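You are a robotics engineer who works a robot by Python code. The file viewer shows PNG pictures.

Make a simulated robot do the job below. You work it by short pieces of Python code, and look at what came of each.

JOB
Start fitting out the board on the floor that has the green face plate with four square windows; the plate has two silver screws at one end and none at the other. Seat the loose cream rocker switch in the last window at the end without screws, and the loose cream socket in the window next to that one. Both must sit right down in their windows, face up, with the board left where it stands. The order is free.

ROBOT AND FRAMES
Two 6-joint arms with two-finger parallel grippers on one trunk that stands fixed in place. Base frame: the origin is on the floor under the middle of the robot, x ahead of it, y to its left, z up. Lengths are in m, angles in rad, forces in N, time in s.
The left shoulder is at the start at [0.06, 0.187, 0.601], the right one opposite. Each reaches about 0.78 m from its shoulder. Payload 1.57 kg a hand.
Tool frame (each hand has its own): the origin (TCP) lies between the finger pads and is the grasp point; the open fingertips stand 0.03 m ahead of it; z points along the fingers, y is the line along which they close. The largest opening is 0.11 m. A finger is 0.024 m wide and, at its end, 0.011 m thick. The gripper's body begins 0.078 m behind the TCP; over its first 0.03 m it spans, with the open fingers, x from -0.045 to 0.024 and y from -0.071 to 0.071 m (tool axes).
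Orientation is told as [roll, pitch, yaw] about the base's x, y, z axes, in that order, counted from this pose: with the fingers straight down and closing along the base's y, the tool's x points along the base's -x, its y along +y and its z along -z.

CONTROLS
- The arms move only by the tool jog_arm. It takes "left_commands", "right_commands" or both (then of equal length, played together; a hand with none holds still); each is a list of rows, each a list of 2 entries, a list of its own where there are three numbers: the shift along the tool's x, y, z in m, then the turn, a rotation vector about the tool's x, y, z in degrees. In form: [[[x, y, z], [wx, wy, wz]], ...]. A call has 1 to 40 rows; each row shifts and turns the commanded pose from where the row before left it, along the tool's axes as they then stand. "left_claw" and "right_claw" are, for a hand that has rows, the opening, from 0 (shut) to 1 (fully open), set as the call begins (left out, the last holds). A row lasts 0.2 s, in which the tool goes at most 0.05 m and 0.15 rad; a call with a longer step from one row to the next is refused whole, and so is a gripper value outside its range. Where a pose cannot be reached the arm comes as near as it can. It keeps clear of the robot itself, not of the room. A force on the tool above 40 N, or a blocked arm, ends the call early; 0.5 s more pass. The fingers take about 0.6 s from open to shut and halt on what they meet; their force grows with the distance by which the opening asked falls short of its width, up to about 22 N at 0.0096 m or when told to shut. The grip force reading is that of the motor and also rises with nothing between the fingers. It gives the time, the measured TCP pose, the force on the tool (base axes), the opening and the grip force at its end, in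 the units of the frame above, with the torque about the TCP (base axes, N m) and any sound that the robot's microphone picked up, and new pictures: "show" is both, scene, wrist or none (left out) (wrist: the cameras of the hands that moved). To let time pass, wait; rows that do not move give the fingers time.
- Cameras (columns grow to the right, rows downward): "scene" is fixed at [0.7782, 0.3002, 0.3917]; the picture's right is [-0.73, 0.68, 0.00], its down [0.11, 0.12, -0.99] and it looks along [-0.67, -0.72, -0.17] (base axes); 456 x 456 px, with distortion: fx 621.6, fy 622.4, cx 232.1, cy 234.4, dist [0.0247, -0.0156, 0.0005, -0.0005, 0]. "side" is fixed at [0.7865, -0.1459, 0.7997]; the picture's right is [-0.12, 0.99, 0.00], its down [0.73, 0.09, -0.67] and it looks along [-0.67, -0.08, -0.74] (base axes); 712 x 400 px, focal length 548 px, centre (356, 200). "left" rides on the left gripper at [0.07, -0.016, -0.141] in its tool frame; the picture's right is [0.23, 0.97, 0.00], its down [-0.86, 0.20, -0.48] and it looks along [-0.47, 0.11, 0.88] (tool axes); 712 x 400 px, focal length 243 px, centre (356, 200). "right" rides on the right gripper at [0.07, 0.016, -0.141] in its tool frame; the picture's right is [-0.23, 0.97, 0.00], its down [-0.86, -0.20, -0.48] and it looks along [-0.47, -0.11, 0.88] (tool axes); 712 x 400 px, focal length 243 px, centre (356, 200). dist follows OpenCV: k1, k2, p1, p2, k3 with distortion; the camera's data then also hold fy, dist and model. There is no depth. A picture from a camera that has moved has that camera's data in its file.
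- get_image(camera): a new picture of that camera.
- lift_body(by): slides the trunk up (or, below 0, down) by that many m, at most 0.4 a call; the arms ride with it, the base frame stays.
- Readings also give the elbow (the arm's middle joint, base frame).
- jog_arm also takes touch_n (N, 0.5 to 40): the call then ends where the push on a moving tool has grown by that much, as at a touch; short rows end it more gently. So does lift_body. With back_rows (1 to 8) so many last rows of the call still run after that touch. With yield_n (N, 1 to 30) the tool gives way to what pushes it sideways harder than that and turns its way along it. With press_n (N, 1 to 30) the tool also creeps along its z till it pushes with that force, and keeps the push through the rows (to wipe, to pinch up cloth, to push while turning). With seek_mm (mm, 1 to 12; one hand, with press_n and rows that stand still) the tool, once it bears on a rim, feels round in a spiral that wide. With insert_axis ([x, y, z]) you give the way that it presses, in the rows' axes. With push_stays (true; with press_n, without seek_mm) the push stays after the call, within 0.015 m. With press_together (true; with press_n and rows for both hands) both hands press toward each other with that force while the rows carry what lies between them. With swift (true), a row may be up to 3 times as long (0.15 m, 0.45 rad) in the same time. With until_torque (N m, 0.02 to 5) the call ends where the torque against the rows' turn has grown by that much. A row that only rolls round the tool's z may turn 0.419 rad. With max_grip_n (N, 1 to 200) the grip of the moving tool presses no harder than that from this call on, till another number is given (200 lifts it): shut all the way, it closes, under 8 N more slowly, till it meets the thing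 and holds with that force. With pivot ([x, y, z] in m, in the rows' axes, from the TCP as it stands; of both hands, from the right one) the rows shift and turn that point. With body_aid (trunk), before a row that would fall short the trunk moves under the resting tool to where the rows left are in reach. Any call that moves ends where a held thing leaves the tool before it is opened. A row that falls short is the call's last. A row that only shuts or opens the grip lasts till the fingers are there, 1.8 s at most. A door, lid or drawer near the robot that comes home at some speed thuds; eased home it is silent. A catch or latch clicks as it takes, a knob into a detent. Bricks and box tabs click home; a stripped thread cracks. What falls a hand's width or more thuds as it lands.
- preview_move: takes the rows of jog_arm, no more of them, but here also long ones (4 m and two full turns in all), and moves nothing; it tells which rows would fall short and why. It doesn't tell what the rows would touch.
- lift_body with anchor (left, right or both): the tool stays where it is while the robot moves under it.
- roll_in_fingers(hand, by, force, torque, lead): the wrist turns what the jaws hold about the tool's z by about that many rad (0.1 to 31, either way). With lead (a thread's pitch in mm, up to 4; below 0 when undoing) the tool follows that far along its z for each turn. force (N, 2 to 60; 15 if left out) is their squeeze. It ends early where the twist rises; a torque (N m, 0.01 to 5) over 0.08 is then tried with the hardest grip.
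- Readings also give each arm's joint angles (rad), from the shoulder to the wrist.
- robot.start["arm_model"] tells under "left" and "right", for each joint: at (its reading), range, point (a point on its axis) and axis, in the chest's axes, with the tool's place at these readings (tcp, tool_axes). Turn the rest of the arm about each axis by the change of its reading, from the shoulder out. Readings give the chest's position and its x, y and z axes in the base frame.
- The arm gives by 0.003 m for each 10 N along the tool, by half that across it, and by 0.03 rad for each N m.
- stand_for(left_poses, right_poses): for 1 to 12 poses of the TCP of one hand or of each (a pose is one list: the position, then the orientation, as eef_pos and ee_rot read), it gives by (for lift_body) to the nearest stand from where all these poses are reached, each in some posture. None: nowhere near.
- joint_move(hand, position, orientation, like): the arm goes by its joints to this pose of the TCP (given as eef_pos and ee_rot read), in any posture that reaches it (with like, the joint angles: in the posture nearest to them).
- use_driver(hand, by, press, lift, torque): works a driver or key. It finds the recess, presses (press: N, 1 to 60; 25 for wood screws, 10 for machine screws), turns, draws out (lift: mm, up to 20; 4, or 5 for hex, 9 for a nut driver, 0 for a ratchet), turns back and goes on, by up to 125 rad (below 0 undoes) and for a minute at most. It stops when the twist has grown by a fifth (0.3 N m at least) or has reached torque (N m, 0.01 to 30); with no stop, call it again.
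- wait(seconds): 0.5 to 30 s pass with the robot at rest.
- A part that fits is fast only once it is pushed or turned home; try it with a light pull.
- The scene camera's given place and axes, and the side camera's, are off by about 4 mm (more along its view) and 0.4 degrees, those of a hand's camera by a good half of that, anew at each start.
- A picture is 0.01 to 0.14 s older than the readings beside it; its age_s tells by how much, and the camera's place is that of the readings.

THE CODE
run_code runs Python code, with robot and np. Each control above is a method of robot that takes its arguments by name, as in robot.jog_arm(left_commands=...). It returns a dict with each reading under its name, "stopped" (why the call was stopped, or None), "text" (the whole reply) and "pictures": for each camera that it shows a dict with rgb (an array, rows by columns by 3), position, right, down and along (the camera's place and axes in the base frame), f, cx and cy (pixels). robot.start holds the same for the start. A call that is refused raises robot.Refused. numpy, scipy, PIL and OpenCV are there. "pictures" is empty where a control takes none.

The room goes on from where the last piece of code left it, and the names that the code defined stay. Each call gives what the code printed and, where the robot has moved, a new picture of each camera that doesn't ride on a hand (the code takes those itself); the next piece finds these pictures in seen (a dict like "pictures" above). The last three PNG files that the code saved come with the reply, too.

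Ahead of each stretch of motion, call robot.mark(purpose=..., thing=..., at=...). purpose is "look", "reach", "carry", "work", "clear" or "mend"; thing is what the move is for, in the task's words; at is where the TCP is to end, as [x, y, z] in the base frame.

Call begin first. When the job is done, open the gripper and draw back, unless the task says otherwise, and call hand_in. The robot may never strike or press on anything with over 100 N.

Request:
begin()

```text
The code runs in /workdir/runs/start0.
time_s: 0.0
left_eef_pos: [0.4077, -0.0056, 0.4005]
left_ee_rot: [0.0, -0.002, 0.0]
left_ft_force: [0.1, 0.3, 0.6]
left_torque: [0.01, 0.01, 0.0]
left_width: 0.11
left_gripper_force: 0.1
left_joint angles: [-0.506, 0.661, 0.0, 1.744, 0.0, 0.735, 0.506]
left_elbow: [0.2354, 0.0902, 0.8054]
right_eef_pos: [0.0667, -0.5379, 0.3311]
right_ee_rot: [0.001, 0.0, 0.0]
right_ft_force: [0.1, 0.7, 0.3]
right_torque: [-0.01, 0.02, 0.01]
right_width: 0.1102
right_gripper_force: 0.1
right_joint angles: [1.55, 0.744, 0.0, 1.976, -0.002, 0.422, -1.55]
right_elbow: [0.0664, -0.4054, 0.7889]
trunk travel left (down, up): [-0.129, 0.861]
chest position: [0.0002, -0.0009, 0.6019]
chest axes: [[1.0, 0.0, -0.0001], [0.0, 1.0, 0.0009], [0.0001, -0.0009, 1.0]]
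at 0 s; pictures: scene, side
```

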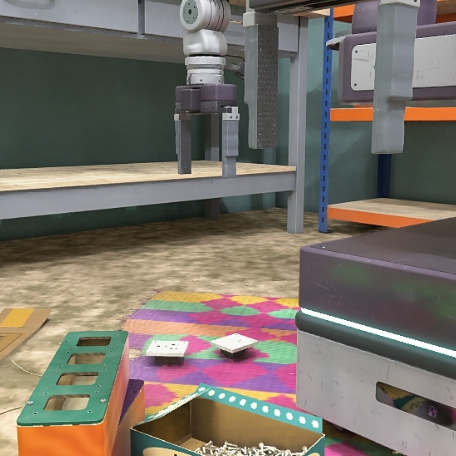

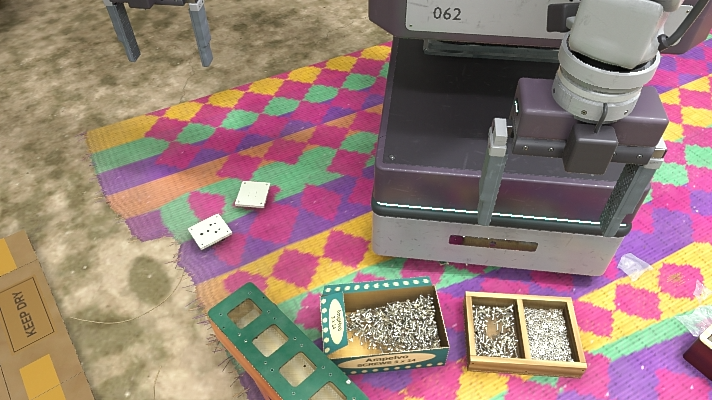

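```python
from PIL import Image
import cv2, json
print(robot.start.keys())
print(robot.start['arm_model'])
P={}
for c in ['scene','side','left','right']:
    r=robot.get_image(camera=c)
    p=r['pictures'][c]; P[c]=p
    print(c,{k:v for k,v in p.items() if k!='rgb'})
def crop(p,box,s,name):
    im=Image.fromarray(p['rgb']).crop(box); im=im.resize((im.width*s,im.height*s),Image.BICUBIC); im.save(name)
crop(P['scene'],(0,300,280,456),5,'a.png')
crop(P['side'],(160,160,400,400),5,'b.png')
Image.fromarray(np.vstack([P['left']['rgb'],P['right']['rgb']])).save('c.png')
```

```text
dict_keys(['stopped', 'text', 'time_s', 'left_eef_pos', 'left_ee_rot', 'left_ft_force', 'left_torque', 'left_width', 'left_gripper_force', 'left_joint angles', 'left_elbow', 'right_eef_pos', 'right_ee_rot', 'right_ft_force', 'right_torque', 'right_width', 'right_gripper_force', 'right_joint angles', 'right_elbow', 'trunk travel left (down, up)', 'chest position', 'chest axes', 'pictures', 'arm_model'])
{'left': {'at': [-0.50632, 0.66061, 0.0, 1.74306, 0.00052, 0.73566, 0.50545], 'range': [[-2.25147, 2.25147], [-0.31416, 2.70526], [0.0, 0.0], [0.03491, 2.56563], [-2.86234, 2.86234], [-0.95993, 2.00713], [-3.00197, 3.00197]], 'point': [[0.0599, 0.1878, -0.1021], [0.0599, 0.1879, -0.0021], [0.1059, 0.1624, 0.0656], [0.2363, 0.0903, 0.2031], [0.3052, 0.052, 0.1661], [0.4057, -0.0039, 0.0397], [0.4059, -0.004, -0.0303]], 'axis': [[-0.0001, 0.0009, 1.0], [0.4849, 0.8745, -0.0007], [0.0, 0.0, 0.0], [0.4849, 0.8745, -0.0007], [-0.5884, 0.3269, 0.7395], [0.4846, 0.8747, -0.001], [-0.002, 0.0023, 1.0]], 'slides': [False, False, False, False, False, False, False], 'tcp': [0.4062, -0.0044, -0.2033], 'tool_axes': [[-1.0, 0.0005, -0.002], [0.0005, 1.0, -0.0023], [0.002, -0.0023, -1.0]]}, 'right': {'at': [1.55003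, 0.74281, 0.0, 1.97571, -0.00087, 0.42307, -1.54915], 'range': [[-2.25147, 2.25147], [-0.31416, 2.70526], [0.0, 0.0], [0.03491, 2.56563], [-2.86234, 2.86234], [-0.95993, 2.00713], [-3.00197, 3.00197]], 'point': [[0.0599, -0.1869, -0.1018], [0.0599, -0.1869, -0.0018], [0.0611, -0.2448, 0.0614], [0.0644, -0.4045, 0.1863], [0.0657, -0.468, 0.1267], [0.0672, -0.5382, -0.029], [0.0672, -0.5383, -0.099]], 'axis': [[0.0001, -0.0009, -1.0], [0.9998, 0.0208, 0.0001], [0.0, 0.0, 0.0], [0.9998, 0.0208, 0.0001], [0.0087, -0.4113, -0.9115], [0.9998, 0.0216, -0.0003], [-0.0002, -0.001, -1.0]], 'slides': [False, False, False, False, False, False, False], 'tcp': [0.0672, -0.5385, -0.272], 'tool_axes': [[-1.0, 0.0, 0.0002], [0.0, 1.0, -0.001], [-0.0002, -0.001, -1.0]]}}
scene {'position': array([0.7782, 0.3002, 0.3917]), 'right': array([-0.7333,  0.6799,  0.    ]), 'down': array([ 0.1147,  0.1237, -0.9857]), 'along': array([-0.6702, -0.7228, -0.1687]), 'f': 621.6, 'cx': 232.1, 'cy': 234.4, 'fy': 622.4, 'dist': array([ 0.0247, -0.0156,  0.0005, -0.0005,  0.    ]), 'model': 'radial', 'age_s': 0.02}
side {'position': array([ 0.7865, -0.1459,  0.7997]), 'right': array([-0.1243,  0.9922,  0.    ]), 'down': array([ 0.7332,  0.0919, -0.6737]), 'along': array([-0.6685, -0.0838, -0.739 ]), 'f': 548.2, 'cx': 356.0, 'cy': 200.0, 'age_s': 0.029}
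left {'position': array([ 0.3345, -0.0212,  0.5427]), 'right': array([-2.267e-01,  9.740e-01, -3.000e-04]), 'down': array([0.8542, 0.199 , 0.4803]), 'along': array([ 0.4679,  0.1087, -0.8771]), 'f': 243.0, 'cx': 356.0, 'cy': 200.0, 'age_s': 0.02}
right {'position': array([-0.0023, -0.5235,  0.4733]), 'right': array([0.2264, 0.9741, 0.001 ]), 'down': array([ 0.8554, -0.1993,  0.478 ]), 'along': array([ 0.4659, -0.1073, -0.8783]), 'f': 243.0, 'cx': 356.0, 'cy': 200.0, 'age_s': 0.028}
at 0 s; pictures: a.png, b.png, c.png
```

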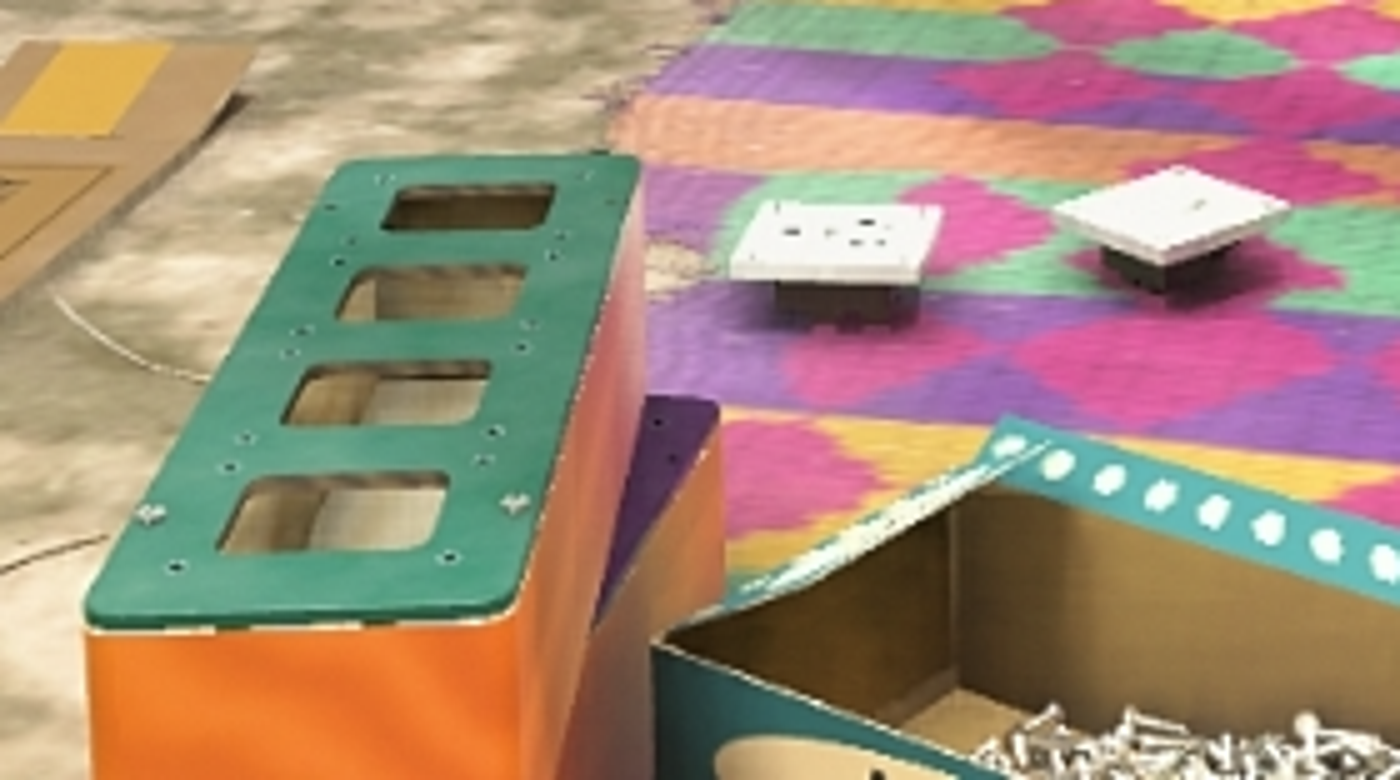

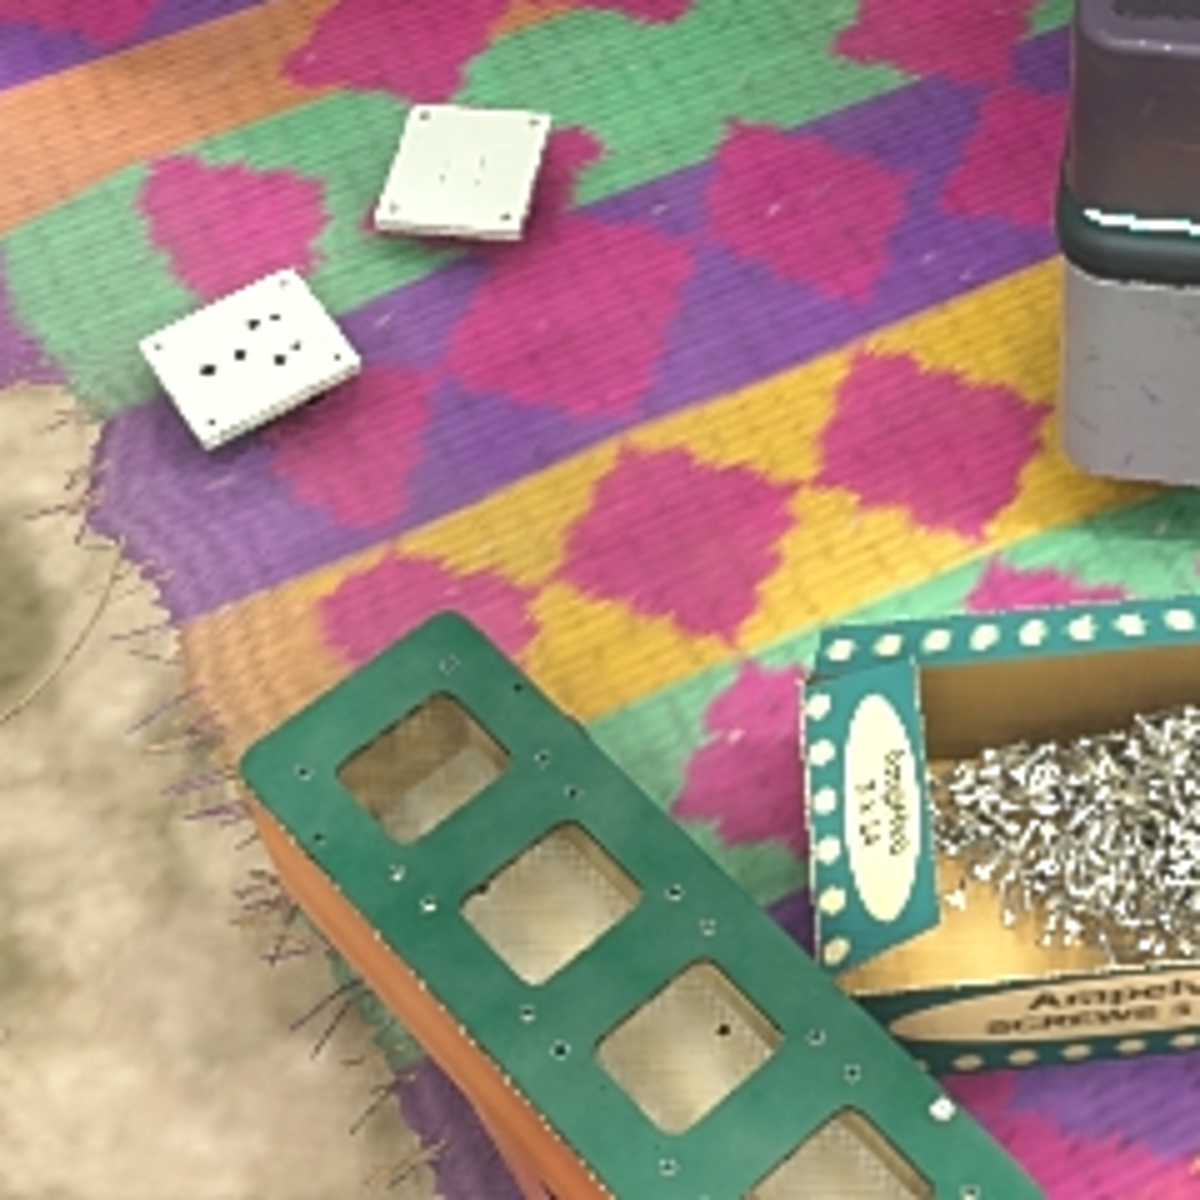

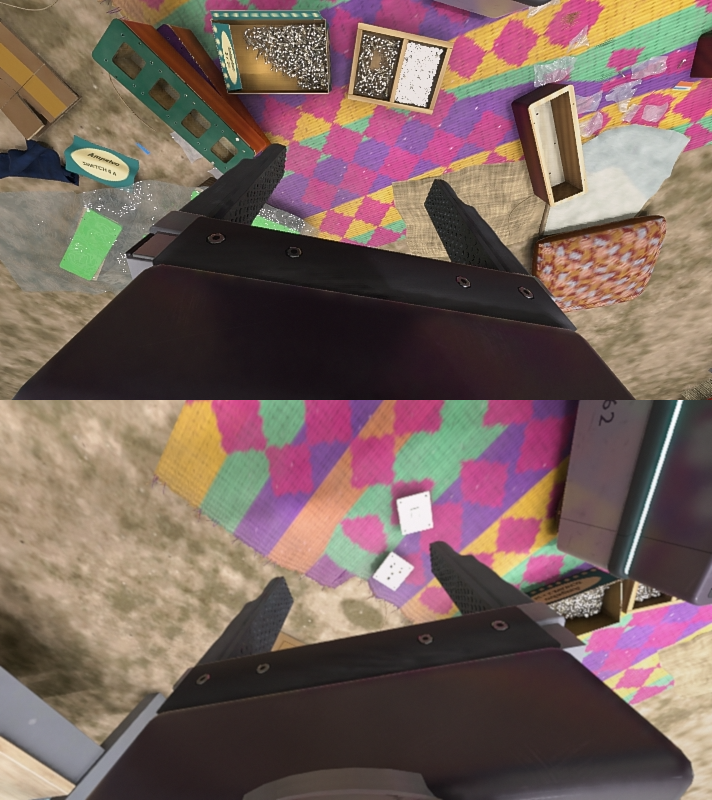

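```python
def ray(p,uv):
    u,v=uv
    if 'dist' in p:
        K=np.array([[p['f'],0,p['cx']],[0,p['fy'],p['cy']],[0,0,1]])
        x,y=cv2.undistortPoints(np.array([[[u,v]]],float),K,np.array(p['dist'],float))[0,0]
    else:
        x=(u-p['cx'])/p['f']; y=(v-p['cy'])/p['f']
    d=np.array(p['right'])*x+np.array(p['down'])*y+np.array(p['along'])
    return np.array(p['position']),d/np.linalg.norm(d)
def proj(p,X):
    X=np.atleast_2d(X)-np.array(p['position'])
    Rm=np.array([p['right'],p['down'],p['along']])
    c=np.linalg.solve(Rm.T,X.T).T
    x=c[:,0]/c[:,2]; y=c[:,1]/c[:,2]
    if 'dist' in p:
        k1,k2,p1,p2,k3=p['dist']; r2=x*x+y*y; s=1+k1*r2+k2*r2**2+k3*r2**3
        x,y=x*s+2*p1*x*y+p2*(r2+2*x*x), y*s+p1*(r2+2*y*y)+2*p2*x*y
    return np.c_[x*p['f']+p['cx'], y*p.get('fy',p['f'])+p['cy']]
def tri(*obs):
    A=np.zeros((3,3)); b=np.zeros(3); rs=[]
    for p,uv in obs:
        o,d=ray(p,uv); M=np.eye(3)-np.outer(d,d); A+=M; b+=M@o; rs.append((o,d))
    X=np.linalg.solve(A,b)
    return X,[round(float(np.linalg.norm(np.cross(X-o,d))),4) for o,d in rs]
def onz(p,uv,z):
    o,d=ray(p,uv); return o+d*(z-o[2])/d[2]
from PIL import ImageDraw
def cropg(p,box,s,name,step=10,pts=None):
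    # tick labels at continuous pixel coordinates (edge convention)
    im=Image.fromarray(p['rgb']).crop(box); im=im.resize((im.width*s,im.height*s),Image.BICUBIC)
    d=ImageDraw.Draw(im)
    for u in range((box[0]//step+1)*step,box[2],step):
        d.line([((u-box[0])*s,0),((u-box[0])*s,8)],fill='yellow'); d.text(((u-box[0])*s+2,8),str(u),fill='yellow')
    for v in range((box[1]//step+1)*step,box[3],step):
        d.line([(0,(v-box[1])*s),(8,(v-box[1])*s)],fill='yellow'); d.text((10,(v-box[1])*s-4),str(v),fill='yellow')
    if pts is not None:
        for u,v in pts:
            x,y=(u-box[0])*s,(v-box[1])*s
            d.line([(x-5,y),(x+5,y)],fill='red'); d.line([(x,y-5),(x,y+5)],fill='red')
    if name: im.save(name)
    return im
# average several frames to cut grain
def avg(c,n=6):
    ps=[robot.get_image(camera=c)['pictures'][c] for i in range(n)]
    p=dict(ps[-1]); p['rgb']=np.mean([q['rgb'].astype(float) for q in ps],0).round().astype(np.uint8); return p
for c in P: P[c]=avg(c)
cropg(P['scene'],(135,320,265,375),11,'a.png')
cropg(P['side'],(180,172,280,258),12,'b.png')
cropg(P['right'],(360,80,450,200),9,'c.png')
```

```text
at 0 s; pictures: a.png, b.png, c.png
```

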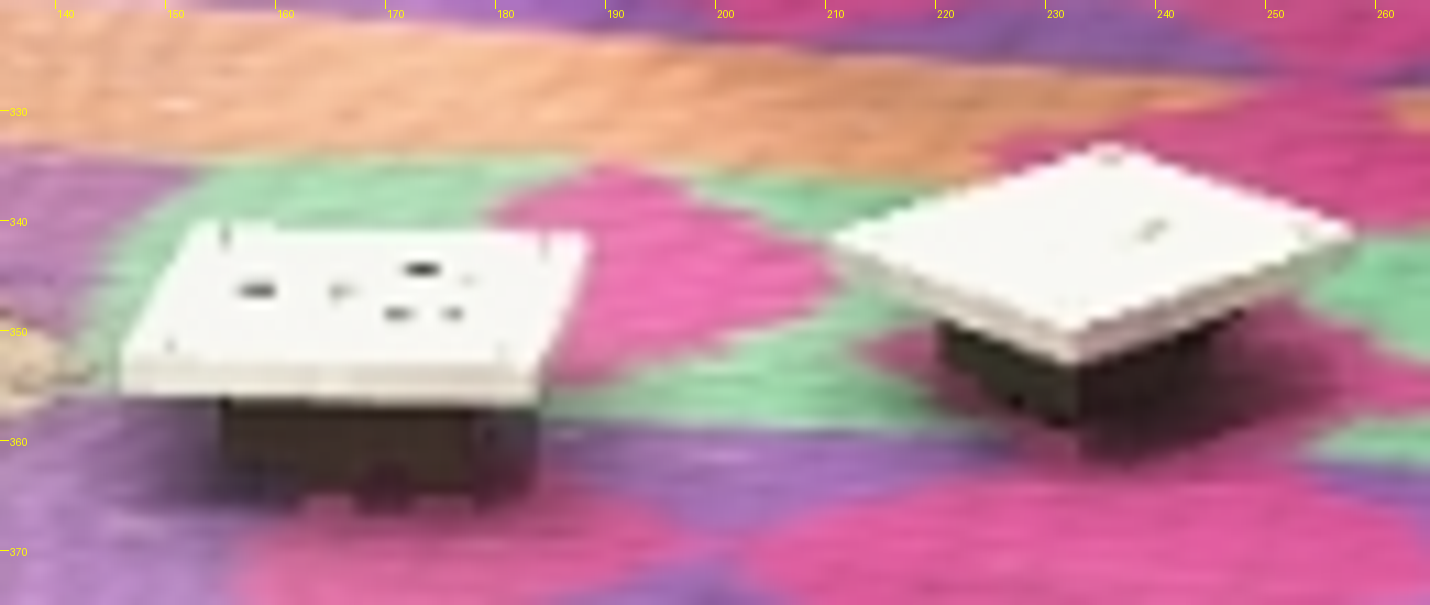

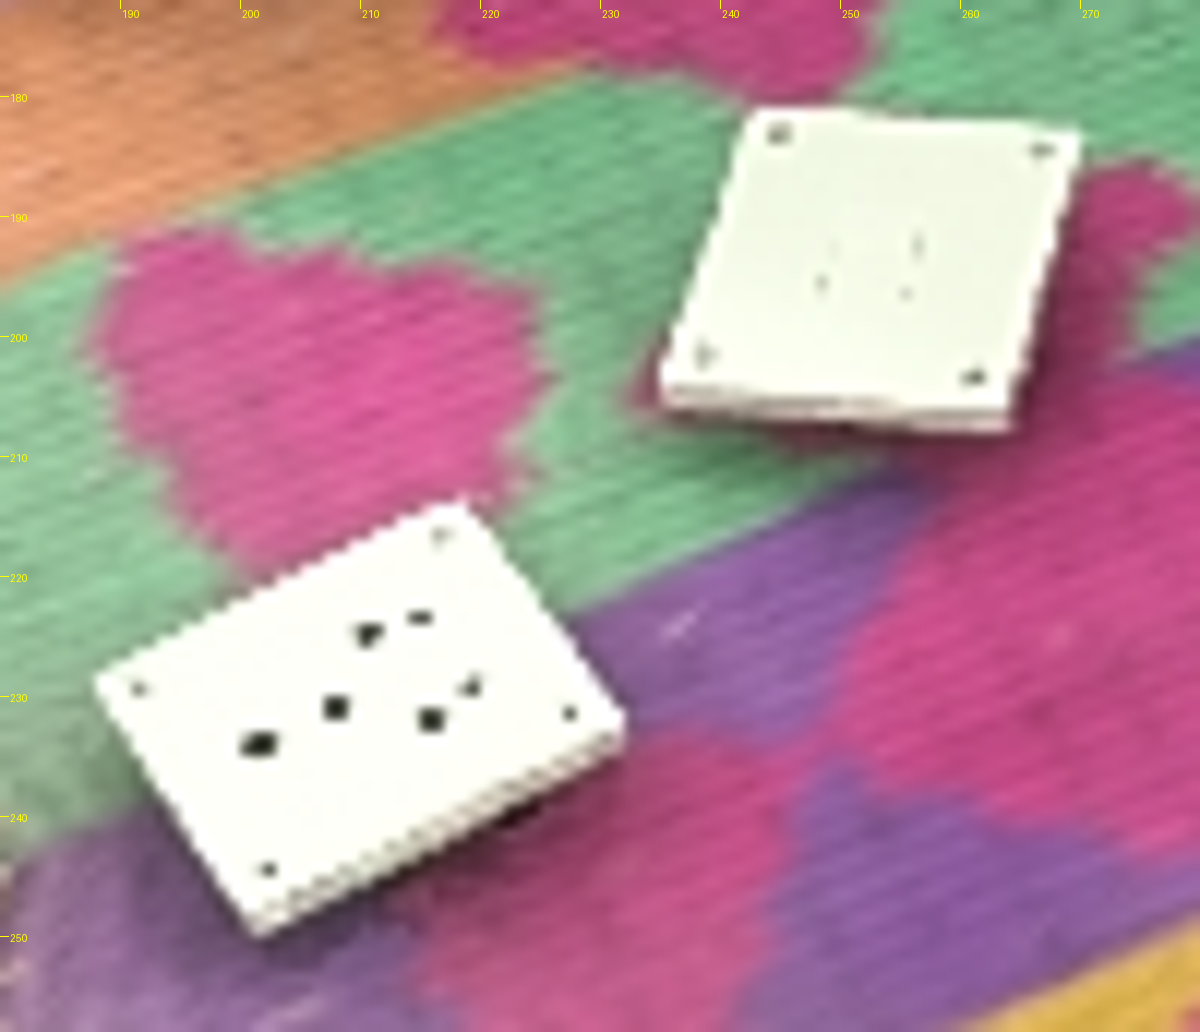

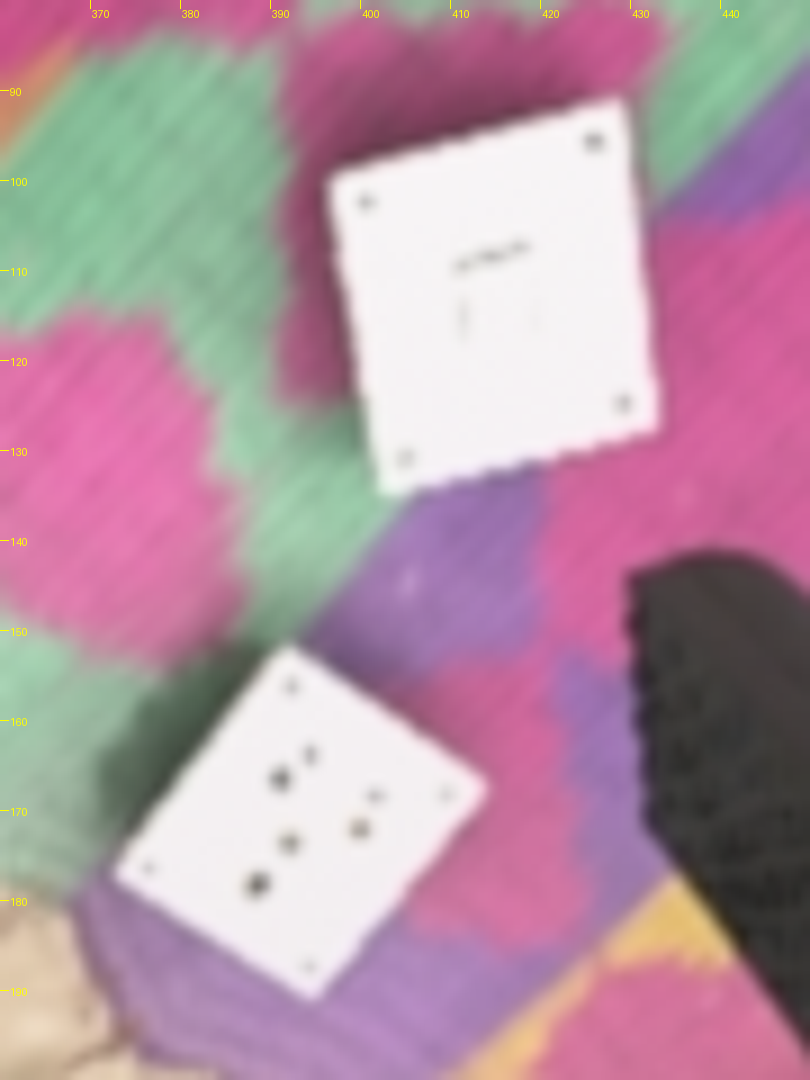

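```python
np.set_printoptions(precision=4,suppress=True)
sc=lambda x,y:(135+x/11,320+y/11)
sd=lambda x,y:(180+x/12,172+y/12)
rt=lambda x,y:(360+x/9,80+y/9)
# switch corners: (-x,-y), (-x,+y), (+x,+y), (+x,-y)
sw=[(sc(1110,140),sd(750,105),rt(326,177)),(sc(1358,232),sd(1083,128),rt(625,96)),(sc(1072,333),sd(1010,410),rt(662,430)),(sc(828,236),sd(658,382),rt(381,498))]
so=[(sc(592,233),sd(463,495),rt(288,641)),(sc(540,370),sd(628,717),rt(492,787)),(sc(118,362),sd(254,915),rt(316,1003)),(sc(192,222),sd(92,680),rt(111,875))]
for nm,L in (('sw',sw),('so',so)):
    C=[]
    for a,b,c in L:
        X,e=tri((P['scene'],a),(P['side'],b),(P['right'],c)); C.append(X); print(nm,X,e)
    C=np.array(C); print(C.mean(0),[np.linalg.norm(C[i]-C[(i+1)%4]).round(4) for i in range(4)],[np.degrees(np.arctan2(*(C[(i+1)%4]-C[i])[1::-1])).round(1) for i in range(4)])
cropg(P['scene'],(10,320,150,456),9,'a.png')
cropg(P['side'],(200,275,370,400),8,'b.png')
cropg(P['left'],(80,5,290,190),6,'c.png')
```

```text
sw [ 0.061  -0.4649  0.0315] [0.0054, 0.0064, 0.003]
sw [ 0.0599 -0.4092  0.0309] [0.0048, 0.0056, 0.0027]
sw [ 0.1224 -0.4068  0.0309] [0.0048, 0.0055, 0.003]
sw [ 0.1228 -0.463   0.0312] [0.0051, 0.0059, 0.0029]
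[ 0.0915 -0.436   0.0311] [np.float64(0.0557), np.float64(0.0625), np.float64(0.0562), np.float64(0.0618)] [np.float64(91.1), np.float64(2.2), np.float64(-89.6), np.float64(-178.2)]
so [ 0.1489 -0.4867  0.0313] [0.0055, 0.0064, 0.0029]
so [ 0.1899 -0.4487  0.031 ] [0.0048, 0.0054, 0.0026]
so [ 0.2329 -0.4933  0.0309] [0.0049, 0.0057, 0.0028]
so [ 0.1918 -0.5322  0.0315] [0.0057, 0.0068, 0.0032]
[ 0.1909 -0.4902  0.0312] [np.float64(0.056), np.float64(0.0619), np.float64(0.0566), np.float64(0.0625)] [np.float64(42.8), np.float64(-46.1), np.float64(-136.6), np.float64(133.4)]
at 0 s; pictures: a.png, b.png, c.png
```

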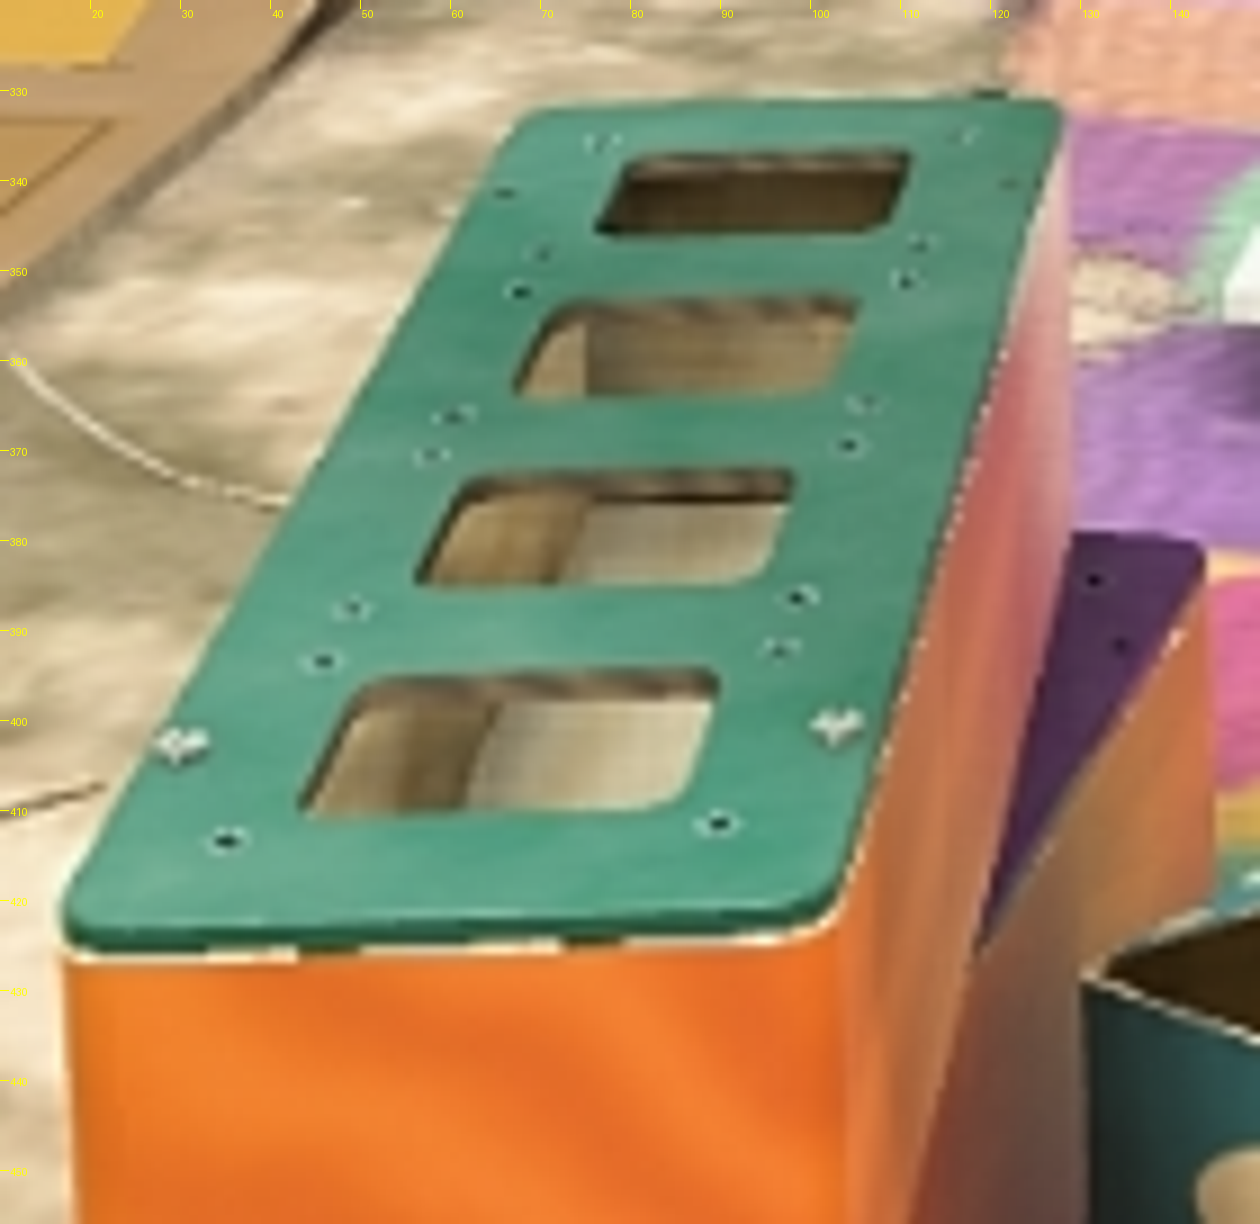

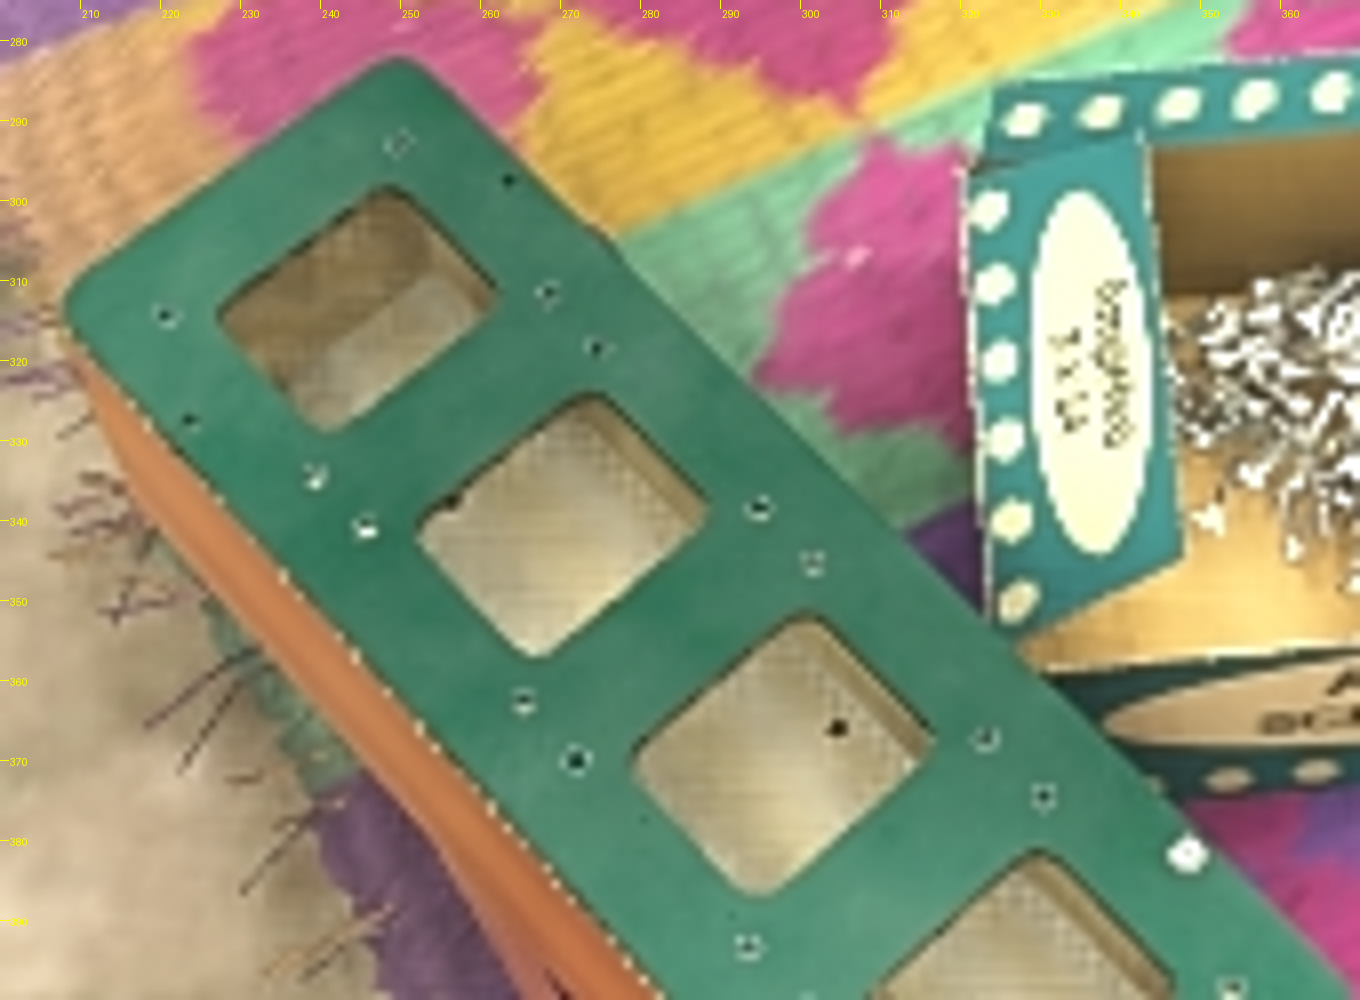

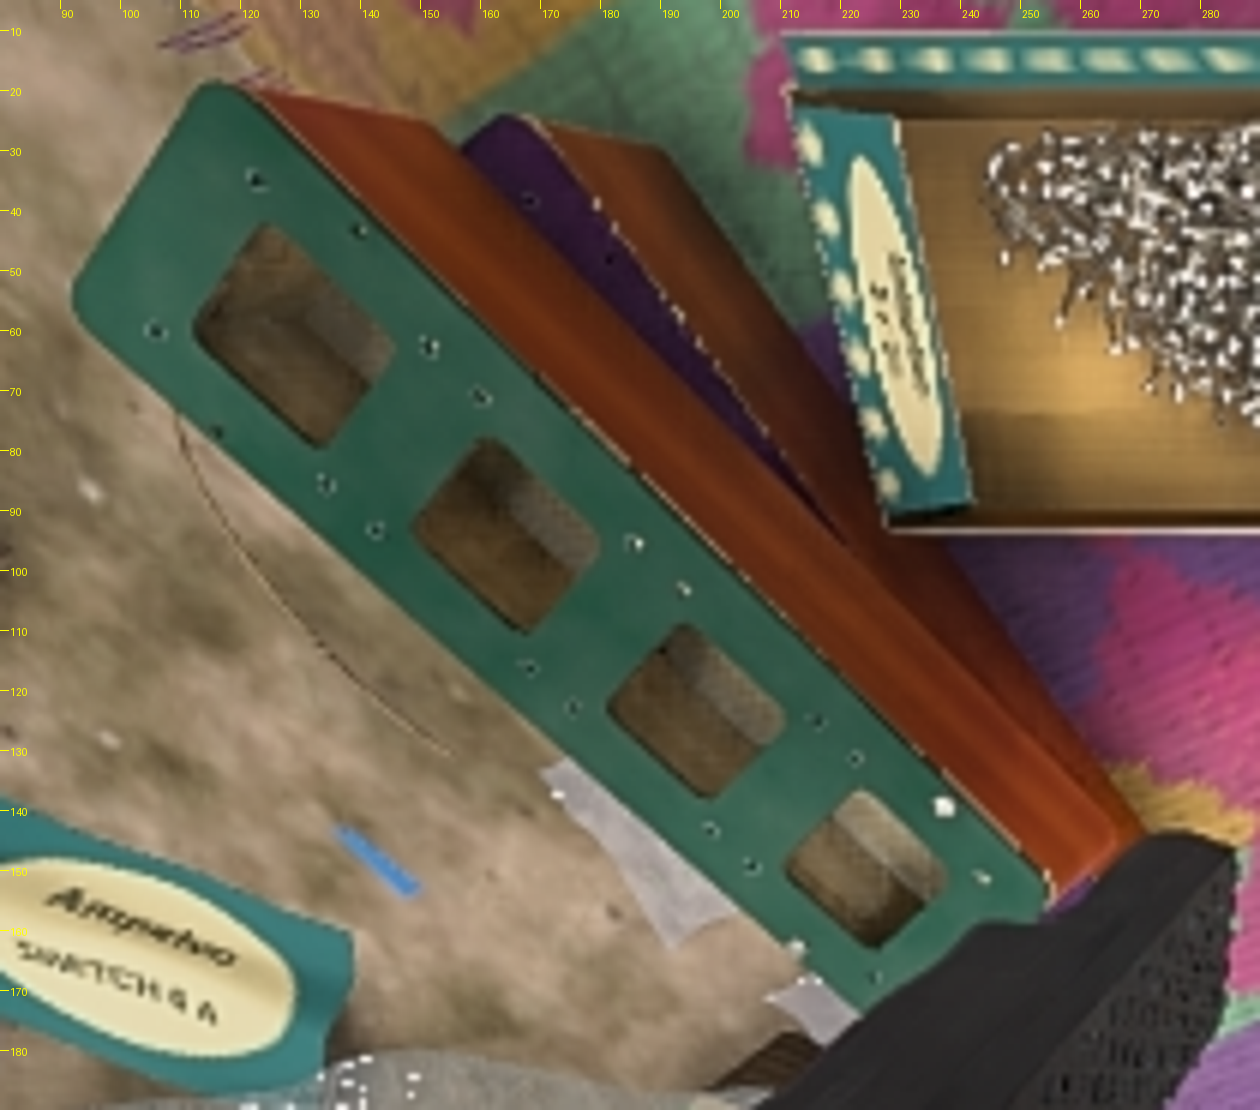

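```python
from scipy.optimize import least_squares
from scipy.spatial.transform import Rotation as Rot
sc2=lambda x,y:(10+x/9,320+y/9); sd2=lambda x,y:(200+x/8,275+y/8); lf2=lambda x,y:(80+x/6,5+y/6)
OBS=[]  # (view, point, uv)
def add(view,f,names,pts):
    for n,q in zip(names,pts): OBS.append((view,n,f(*q)))
Rn=['R%d'%i for i in range(8)]; Ln=['L%d'%i for i in range(8)]
add('scene',sc2,Rn,[(962,133),(920,246),(906,281),(866,403),(849,445),(797,597),(779,650),(719,823)])
add('scene',sc2,Ln,[(601,143),(541,254),(521,291),(454,416),(431,455),(353,608),(323,660),(227,840)])
add('scene',sc2,['Rh','Lh'],[(1010,183),(504,192)])
add('side',sd2,Rn,[(399,144),(548,291),(597,347),(759,507),(812,562),(986,738),(1044,795),(1233,988)])
add('side',sd2,Ln,[(166,315),(316,475),(366,526),(524,700),(576,760),(748,945)])
add('side',sd2,['Rh','Lh'],[(508,180),(189,420)])
add('left',lf2,Rn,[(256,179),(430,346),(482,397),(634,542),(684,589),(818,720),(855,758),(982,877)])
add('left',lf2,Ln,[(155,330),(326,483),(376,529),(529,667),(573,707),(711,830),(752,865),(875,977)])
add('left',lf2,['Rh','Lh'],[(358,230),(217,432)])
for nm,L in (('sw',sw),('so',so)):
    for i,(a,b,c) in enumerate(L):
        OBS+= [('scene',nm+str(i),a),('side',nm+str(i),b),('right',nm+str(i),c)]
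def pert(p,d):
    # d: shift and turn in the camera's own axes
    q=dict(p); M=np.array([p['right'],p['down'],p['along']]).T
    U,_,Vt=np.linalg.svd(M); M=U@Vt
    q['position']=np.array(p['position'])+M@d[:3]
    M2=M@Rot.from_rotvec(d[3:]).as_matrix()
    q['right'],q['down'],q['along']=M2.T
    return q
CAMOF={'scene':'scene','side':'side','left':'left','right':'right'}
cams=['scene','side','left','right']
SIG={'scene':np.array([.0025,.0025,.004,.004,.004,.004]),'side':np.array([.0025,.0025,.004,.004,.004,.004])}
SIG['left']=SIG['right']=SIG['side']*0.6
def bundle(off=0.0,px=0.35):
    names=sorted({n for _,n,_ in OBS})
    X0=np.array([tri(*[(P[v],uv) for v,n2,uv in OBS if n2==n])[0] for n in names])
    def res(x):
        D={c:x[6*i:6*i+6] for i,c in enumerate(cams)}; X=dict(zip(names,x[24:].reshape(-1,3)))
        Q={v:pert(P[v],D[CAMOF[v]]) for v in CAMOF}
        r=[(proj(Q[v],X[n])[0]-np.array(uv)+off)/px for v,n,uv in OBS]
        return np.concatenate(r+[D[c]/SIG[c] for c in cams])
    s=least_squares(res,np.r_[np.zeros(24),X0.ravel()],x_scale=0.001)
    D={c:s.x[6*i:6*i+6] for i,c in enumerate(cams)}; X=dict(zip(names,s.x[24:].reshape(-1,3)))
    return D,X,s
D,X,s=bundle()
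print(s.cost,len(s.fun)); print(D)
for n in X: print(n,X[n])
for w in range(4):
    c=np.mean([X[k+str(2*w+j)] for k in 'RL' for j in (0,1)],0); print('win',w,c)
ax=(X['R7']+X['L7']-X['R0']-X['L0']); print(np.degrees(np.arctan2(ax[1],ax[0])),ax/2)
print([np.linalg.norm(X['R%d'%i]-X['L%d'%i]).round(4) for i in range(8)],[np.linalg.norm(X['R%d'%i]-X['R%d'%(i+1)]).round(4) for i in range(7)])
```

```text
17.768366211868422 176
{'scene': array([ 0.0018,  0.0019, -0.0036, -0.0032, -0.0024, -0.0027]), 'side': array([-0.0001, -0.0014,  0.0007,  0.0033, -0.0029,  0.0026]), 'left': array([-0.0015,  0.0004, -0.0002, -0.0011, -0.0011,  0.0012]), 'right': array([ 0.0005, -0.0002, -0.0005,  0.0003,  0.0006, -0.0002])}
L0 [ 0.4105 -0.3868  0.1268]
L1 [ 0.4378 -0.3525  0.1267]
L2 [ 0.4464 -0.3416  0.1269]
L3 [ 0.4739 -0.3074  0.1272]
L4 [ 0.4827 -0.2966  0.1275]
L5 [ 0.5098 -0.2625  0.1272]
L6 [ 0.5184 -0.2518  0.1271]
L7 [ 0.546  -0.2174  0.1273]
Lh [ 0.4308 -0.3765  0.1275]
R0 [ 0.3713 -0.3551  0.1272]
R1 [ 0.3987 -0.3213  0.1267]
R2 [ 0.4079 -0.3103  0.1268]
R3 [ 0.4347 -0.2762  0.1272]
R4 [ 0.4439 -0.2648  0.1275]
R5 [ 0.4711 -0.2312  0.1271]
R6 [ 0.4795 -0.2208  0.1268]
R7 [ 0.5071 -0.1861  0.1274]
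Rh [ 0.3767 -0.3338  0.1268]
so0 [ 0.1475 -0.488   0.0295]
so1 [ 0.1885 -0.4498  0.0292]
so2 [ 0.2317 -0.4946  0.0289]
so3 [ 0.1906 -0.5336  0.0295]
sw0 [ 0.0593 -0.4662  0.0297]
sw1 [ 0.0581 -0.4103  0.0292]
sw2 [ 0.1208 -0.4079  0.0292]
sw3 [ 0.1212 -0.4642  0.0294]
win 0 [ 0.4046 -0.3539  0.1268]
win 1 [ 0.4407 -0.3089  0.127 ]
win 2 [ 0.4769 -0.2638  0.1273]
win 3 [ 0.5127 -0.219   0.1272]
51.283020008492436 [0.1356 0.1692 0.0004]
[np.float64(0.0504), np.float64(0.0501), np.float64(0.0497), np.float64(0.0501), np.float64(0.0501), np.float64(0.0498), np.float64(0.0497), np.float64(0.0499)] [np.float64(0.0435), np.float64(0.0143), np.float64(0.0434), np.float64(0.0146), np.float64(0.0433), np.float64(0.0134), np.float64(0.0443)]
at 0 s; pictures: none, as the robot has not moved
```

```python
Q={v:pert(P[v],D[v]) for v in cams}
th=np.radians(51.28); ea=np.array([np.cos(th),np.sin(th),0]); eb=np.array([-np.sin(th),np.cos(th),0]); ez=np.array([0,0,1.])
W=[np.mean([X[k+str(2*w+j)] for k in 'RL' for j in (0,1)],0) for w in range(4)]
def rect(c,a,b,ha,hb): return np.array([c+a*ha*i+b*hb*j for i,j in ((-1,-1),(-1,1),(1,1),(1,-1))])
def overlay(p,box,s,polys,name,col='red'):
    im=cropg(p,box,s,None); d=ImageDraw.Draw(im)
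    for po in polys:
        uv=proj(p,po); xy=[((u-box[0])*s,(v-box[1])*s) for u,v in uv]
        if len(xy)==1:
            x,y=xy[0]; d.line([(x-5,y),(x+5,y)],fill=col); d.line([(x,y-5),(x,y+5)],fill=col)
        else: d.line(xy+[xy[0]],fill=col)
    if name: im.save(name)
    return im
overlay(Q['side'],(200,275,330,400),9,[rect(w,ea,eb,.017,.019) for w in W],'a.png')
pol=[]
for nm in ('sw','so'):
    C=np.array([X[nm+str(i)] for i in range(4)]); c=C.mean(0); a=C[1]-C[0]+C[2]-C[3]; a[2]=0; a/=np.linalg.norm(a); b=np.cross(ez,a)
    print(nm,c,np.degrees(np.arctan2(a[1],a[0])))
    pol+=[rect(c,a,b,.028,.031),rect(c-ez*.006,a,b,.028,.031),rect(c-ez*.026,a,b,.016,.018)]
q=dict(Q['scene']); q['rgb']=(255*(q['rgb']/255.)**0.6).astype(np.uint8)
overlay(q,(135,320,265,375),11,pol,'b.png')
cropg(Q['scene'],(160,0,440,190),5,'c.png')
```

```text
sw [ 0.0898 -0.4372  0.0294] 90.78610599010203
so [ 0.1896 -0.4915  0.0293] 43.210581739296366
at 0 s; pictures: a.png, b.png, c.png
```

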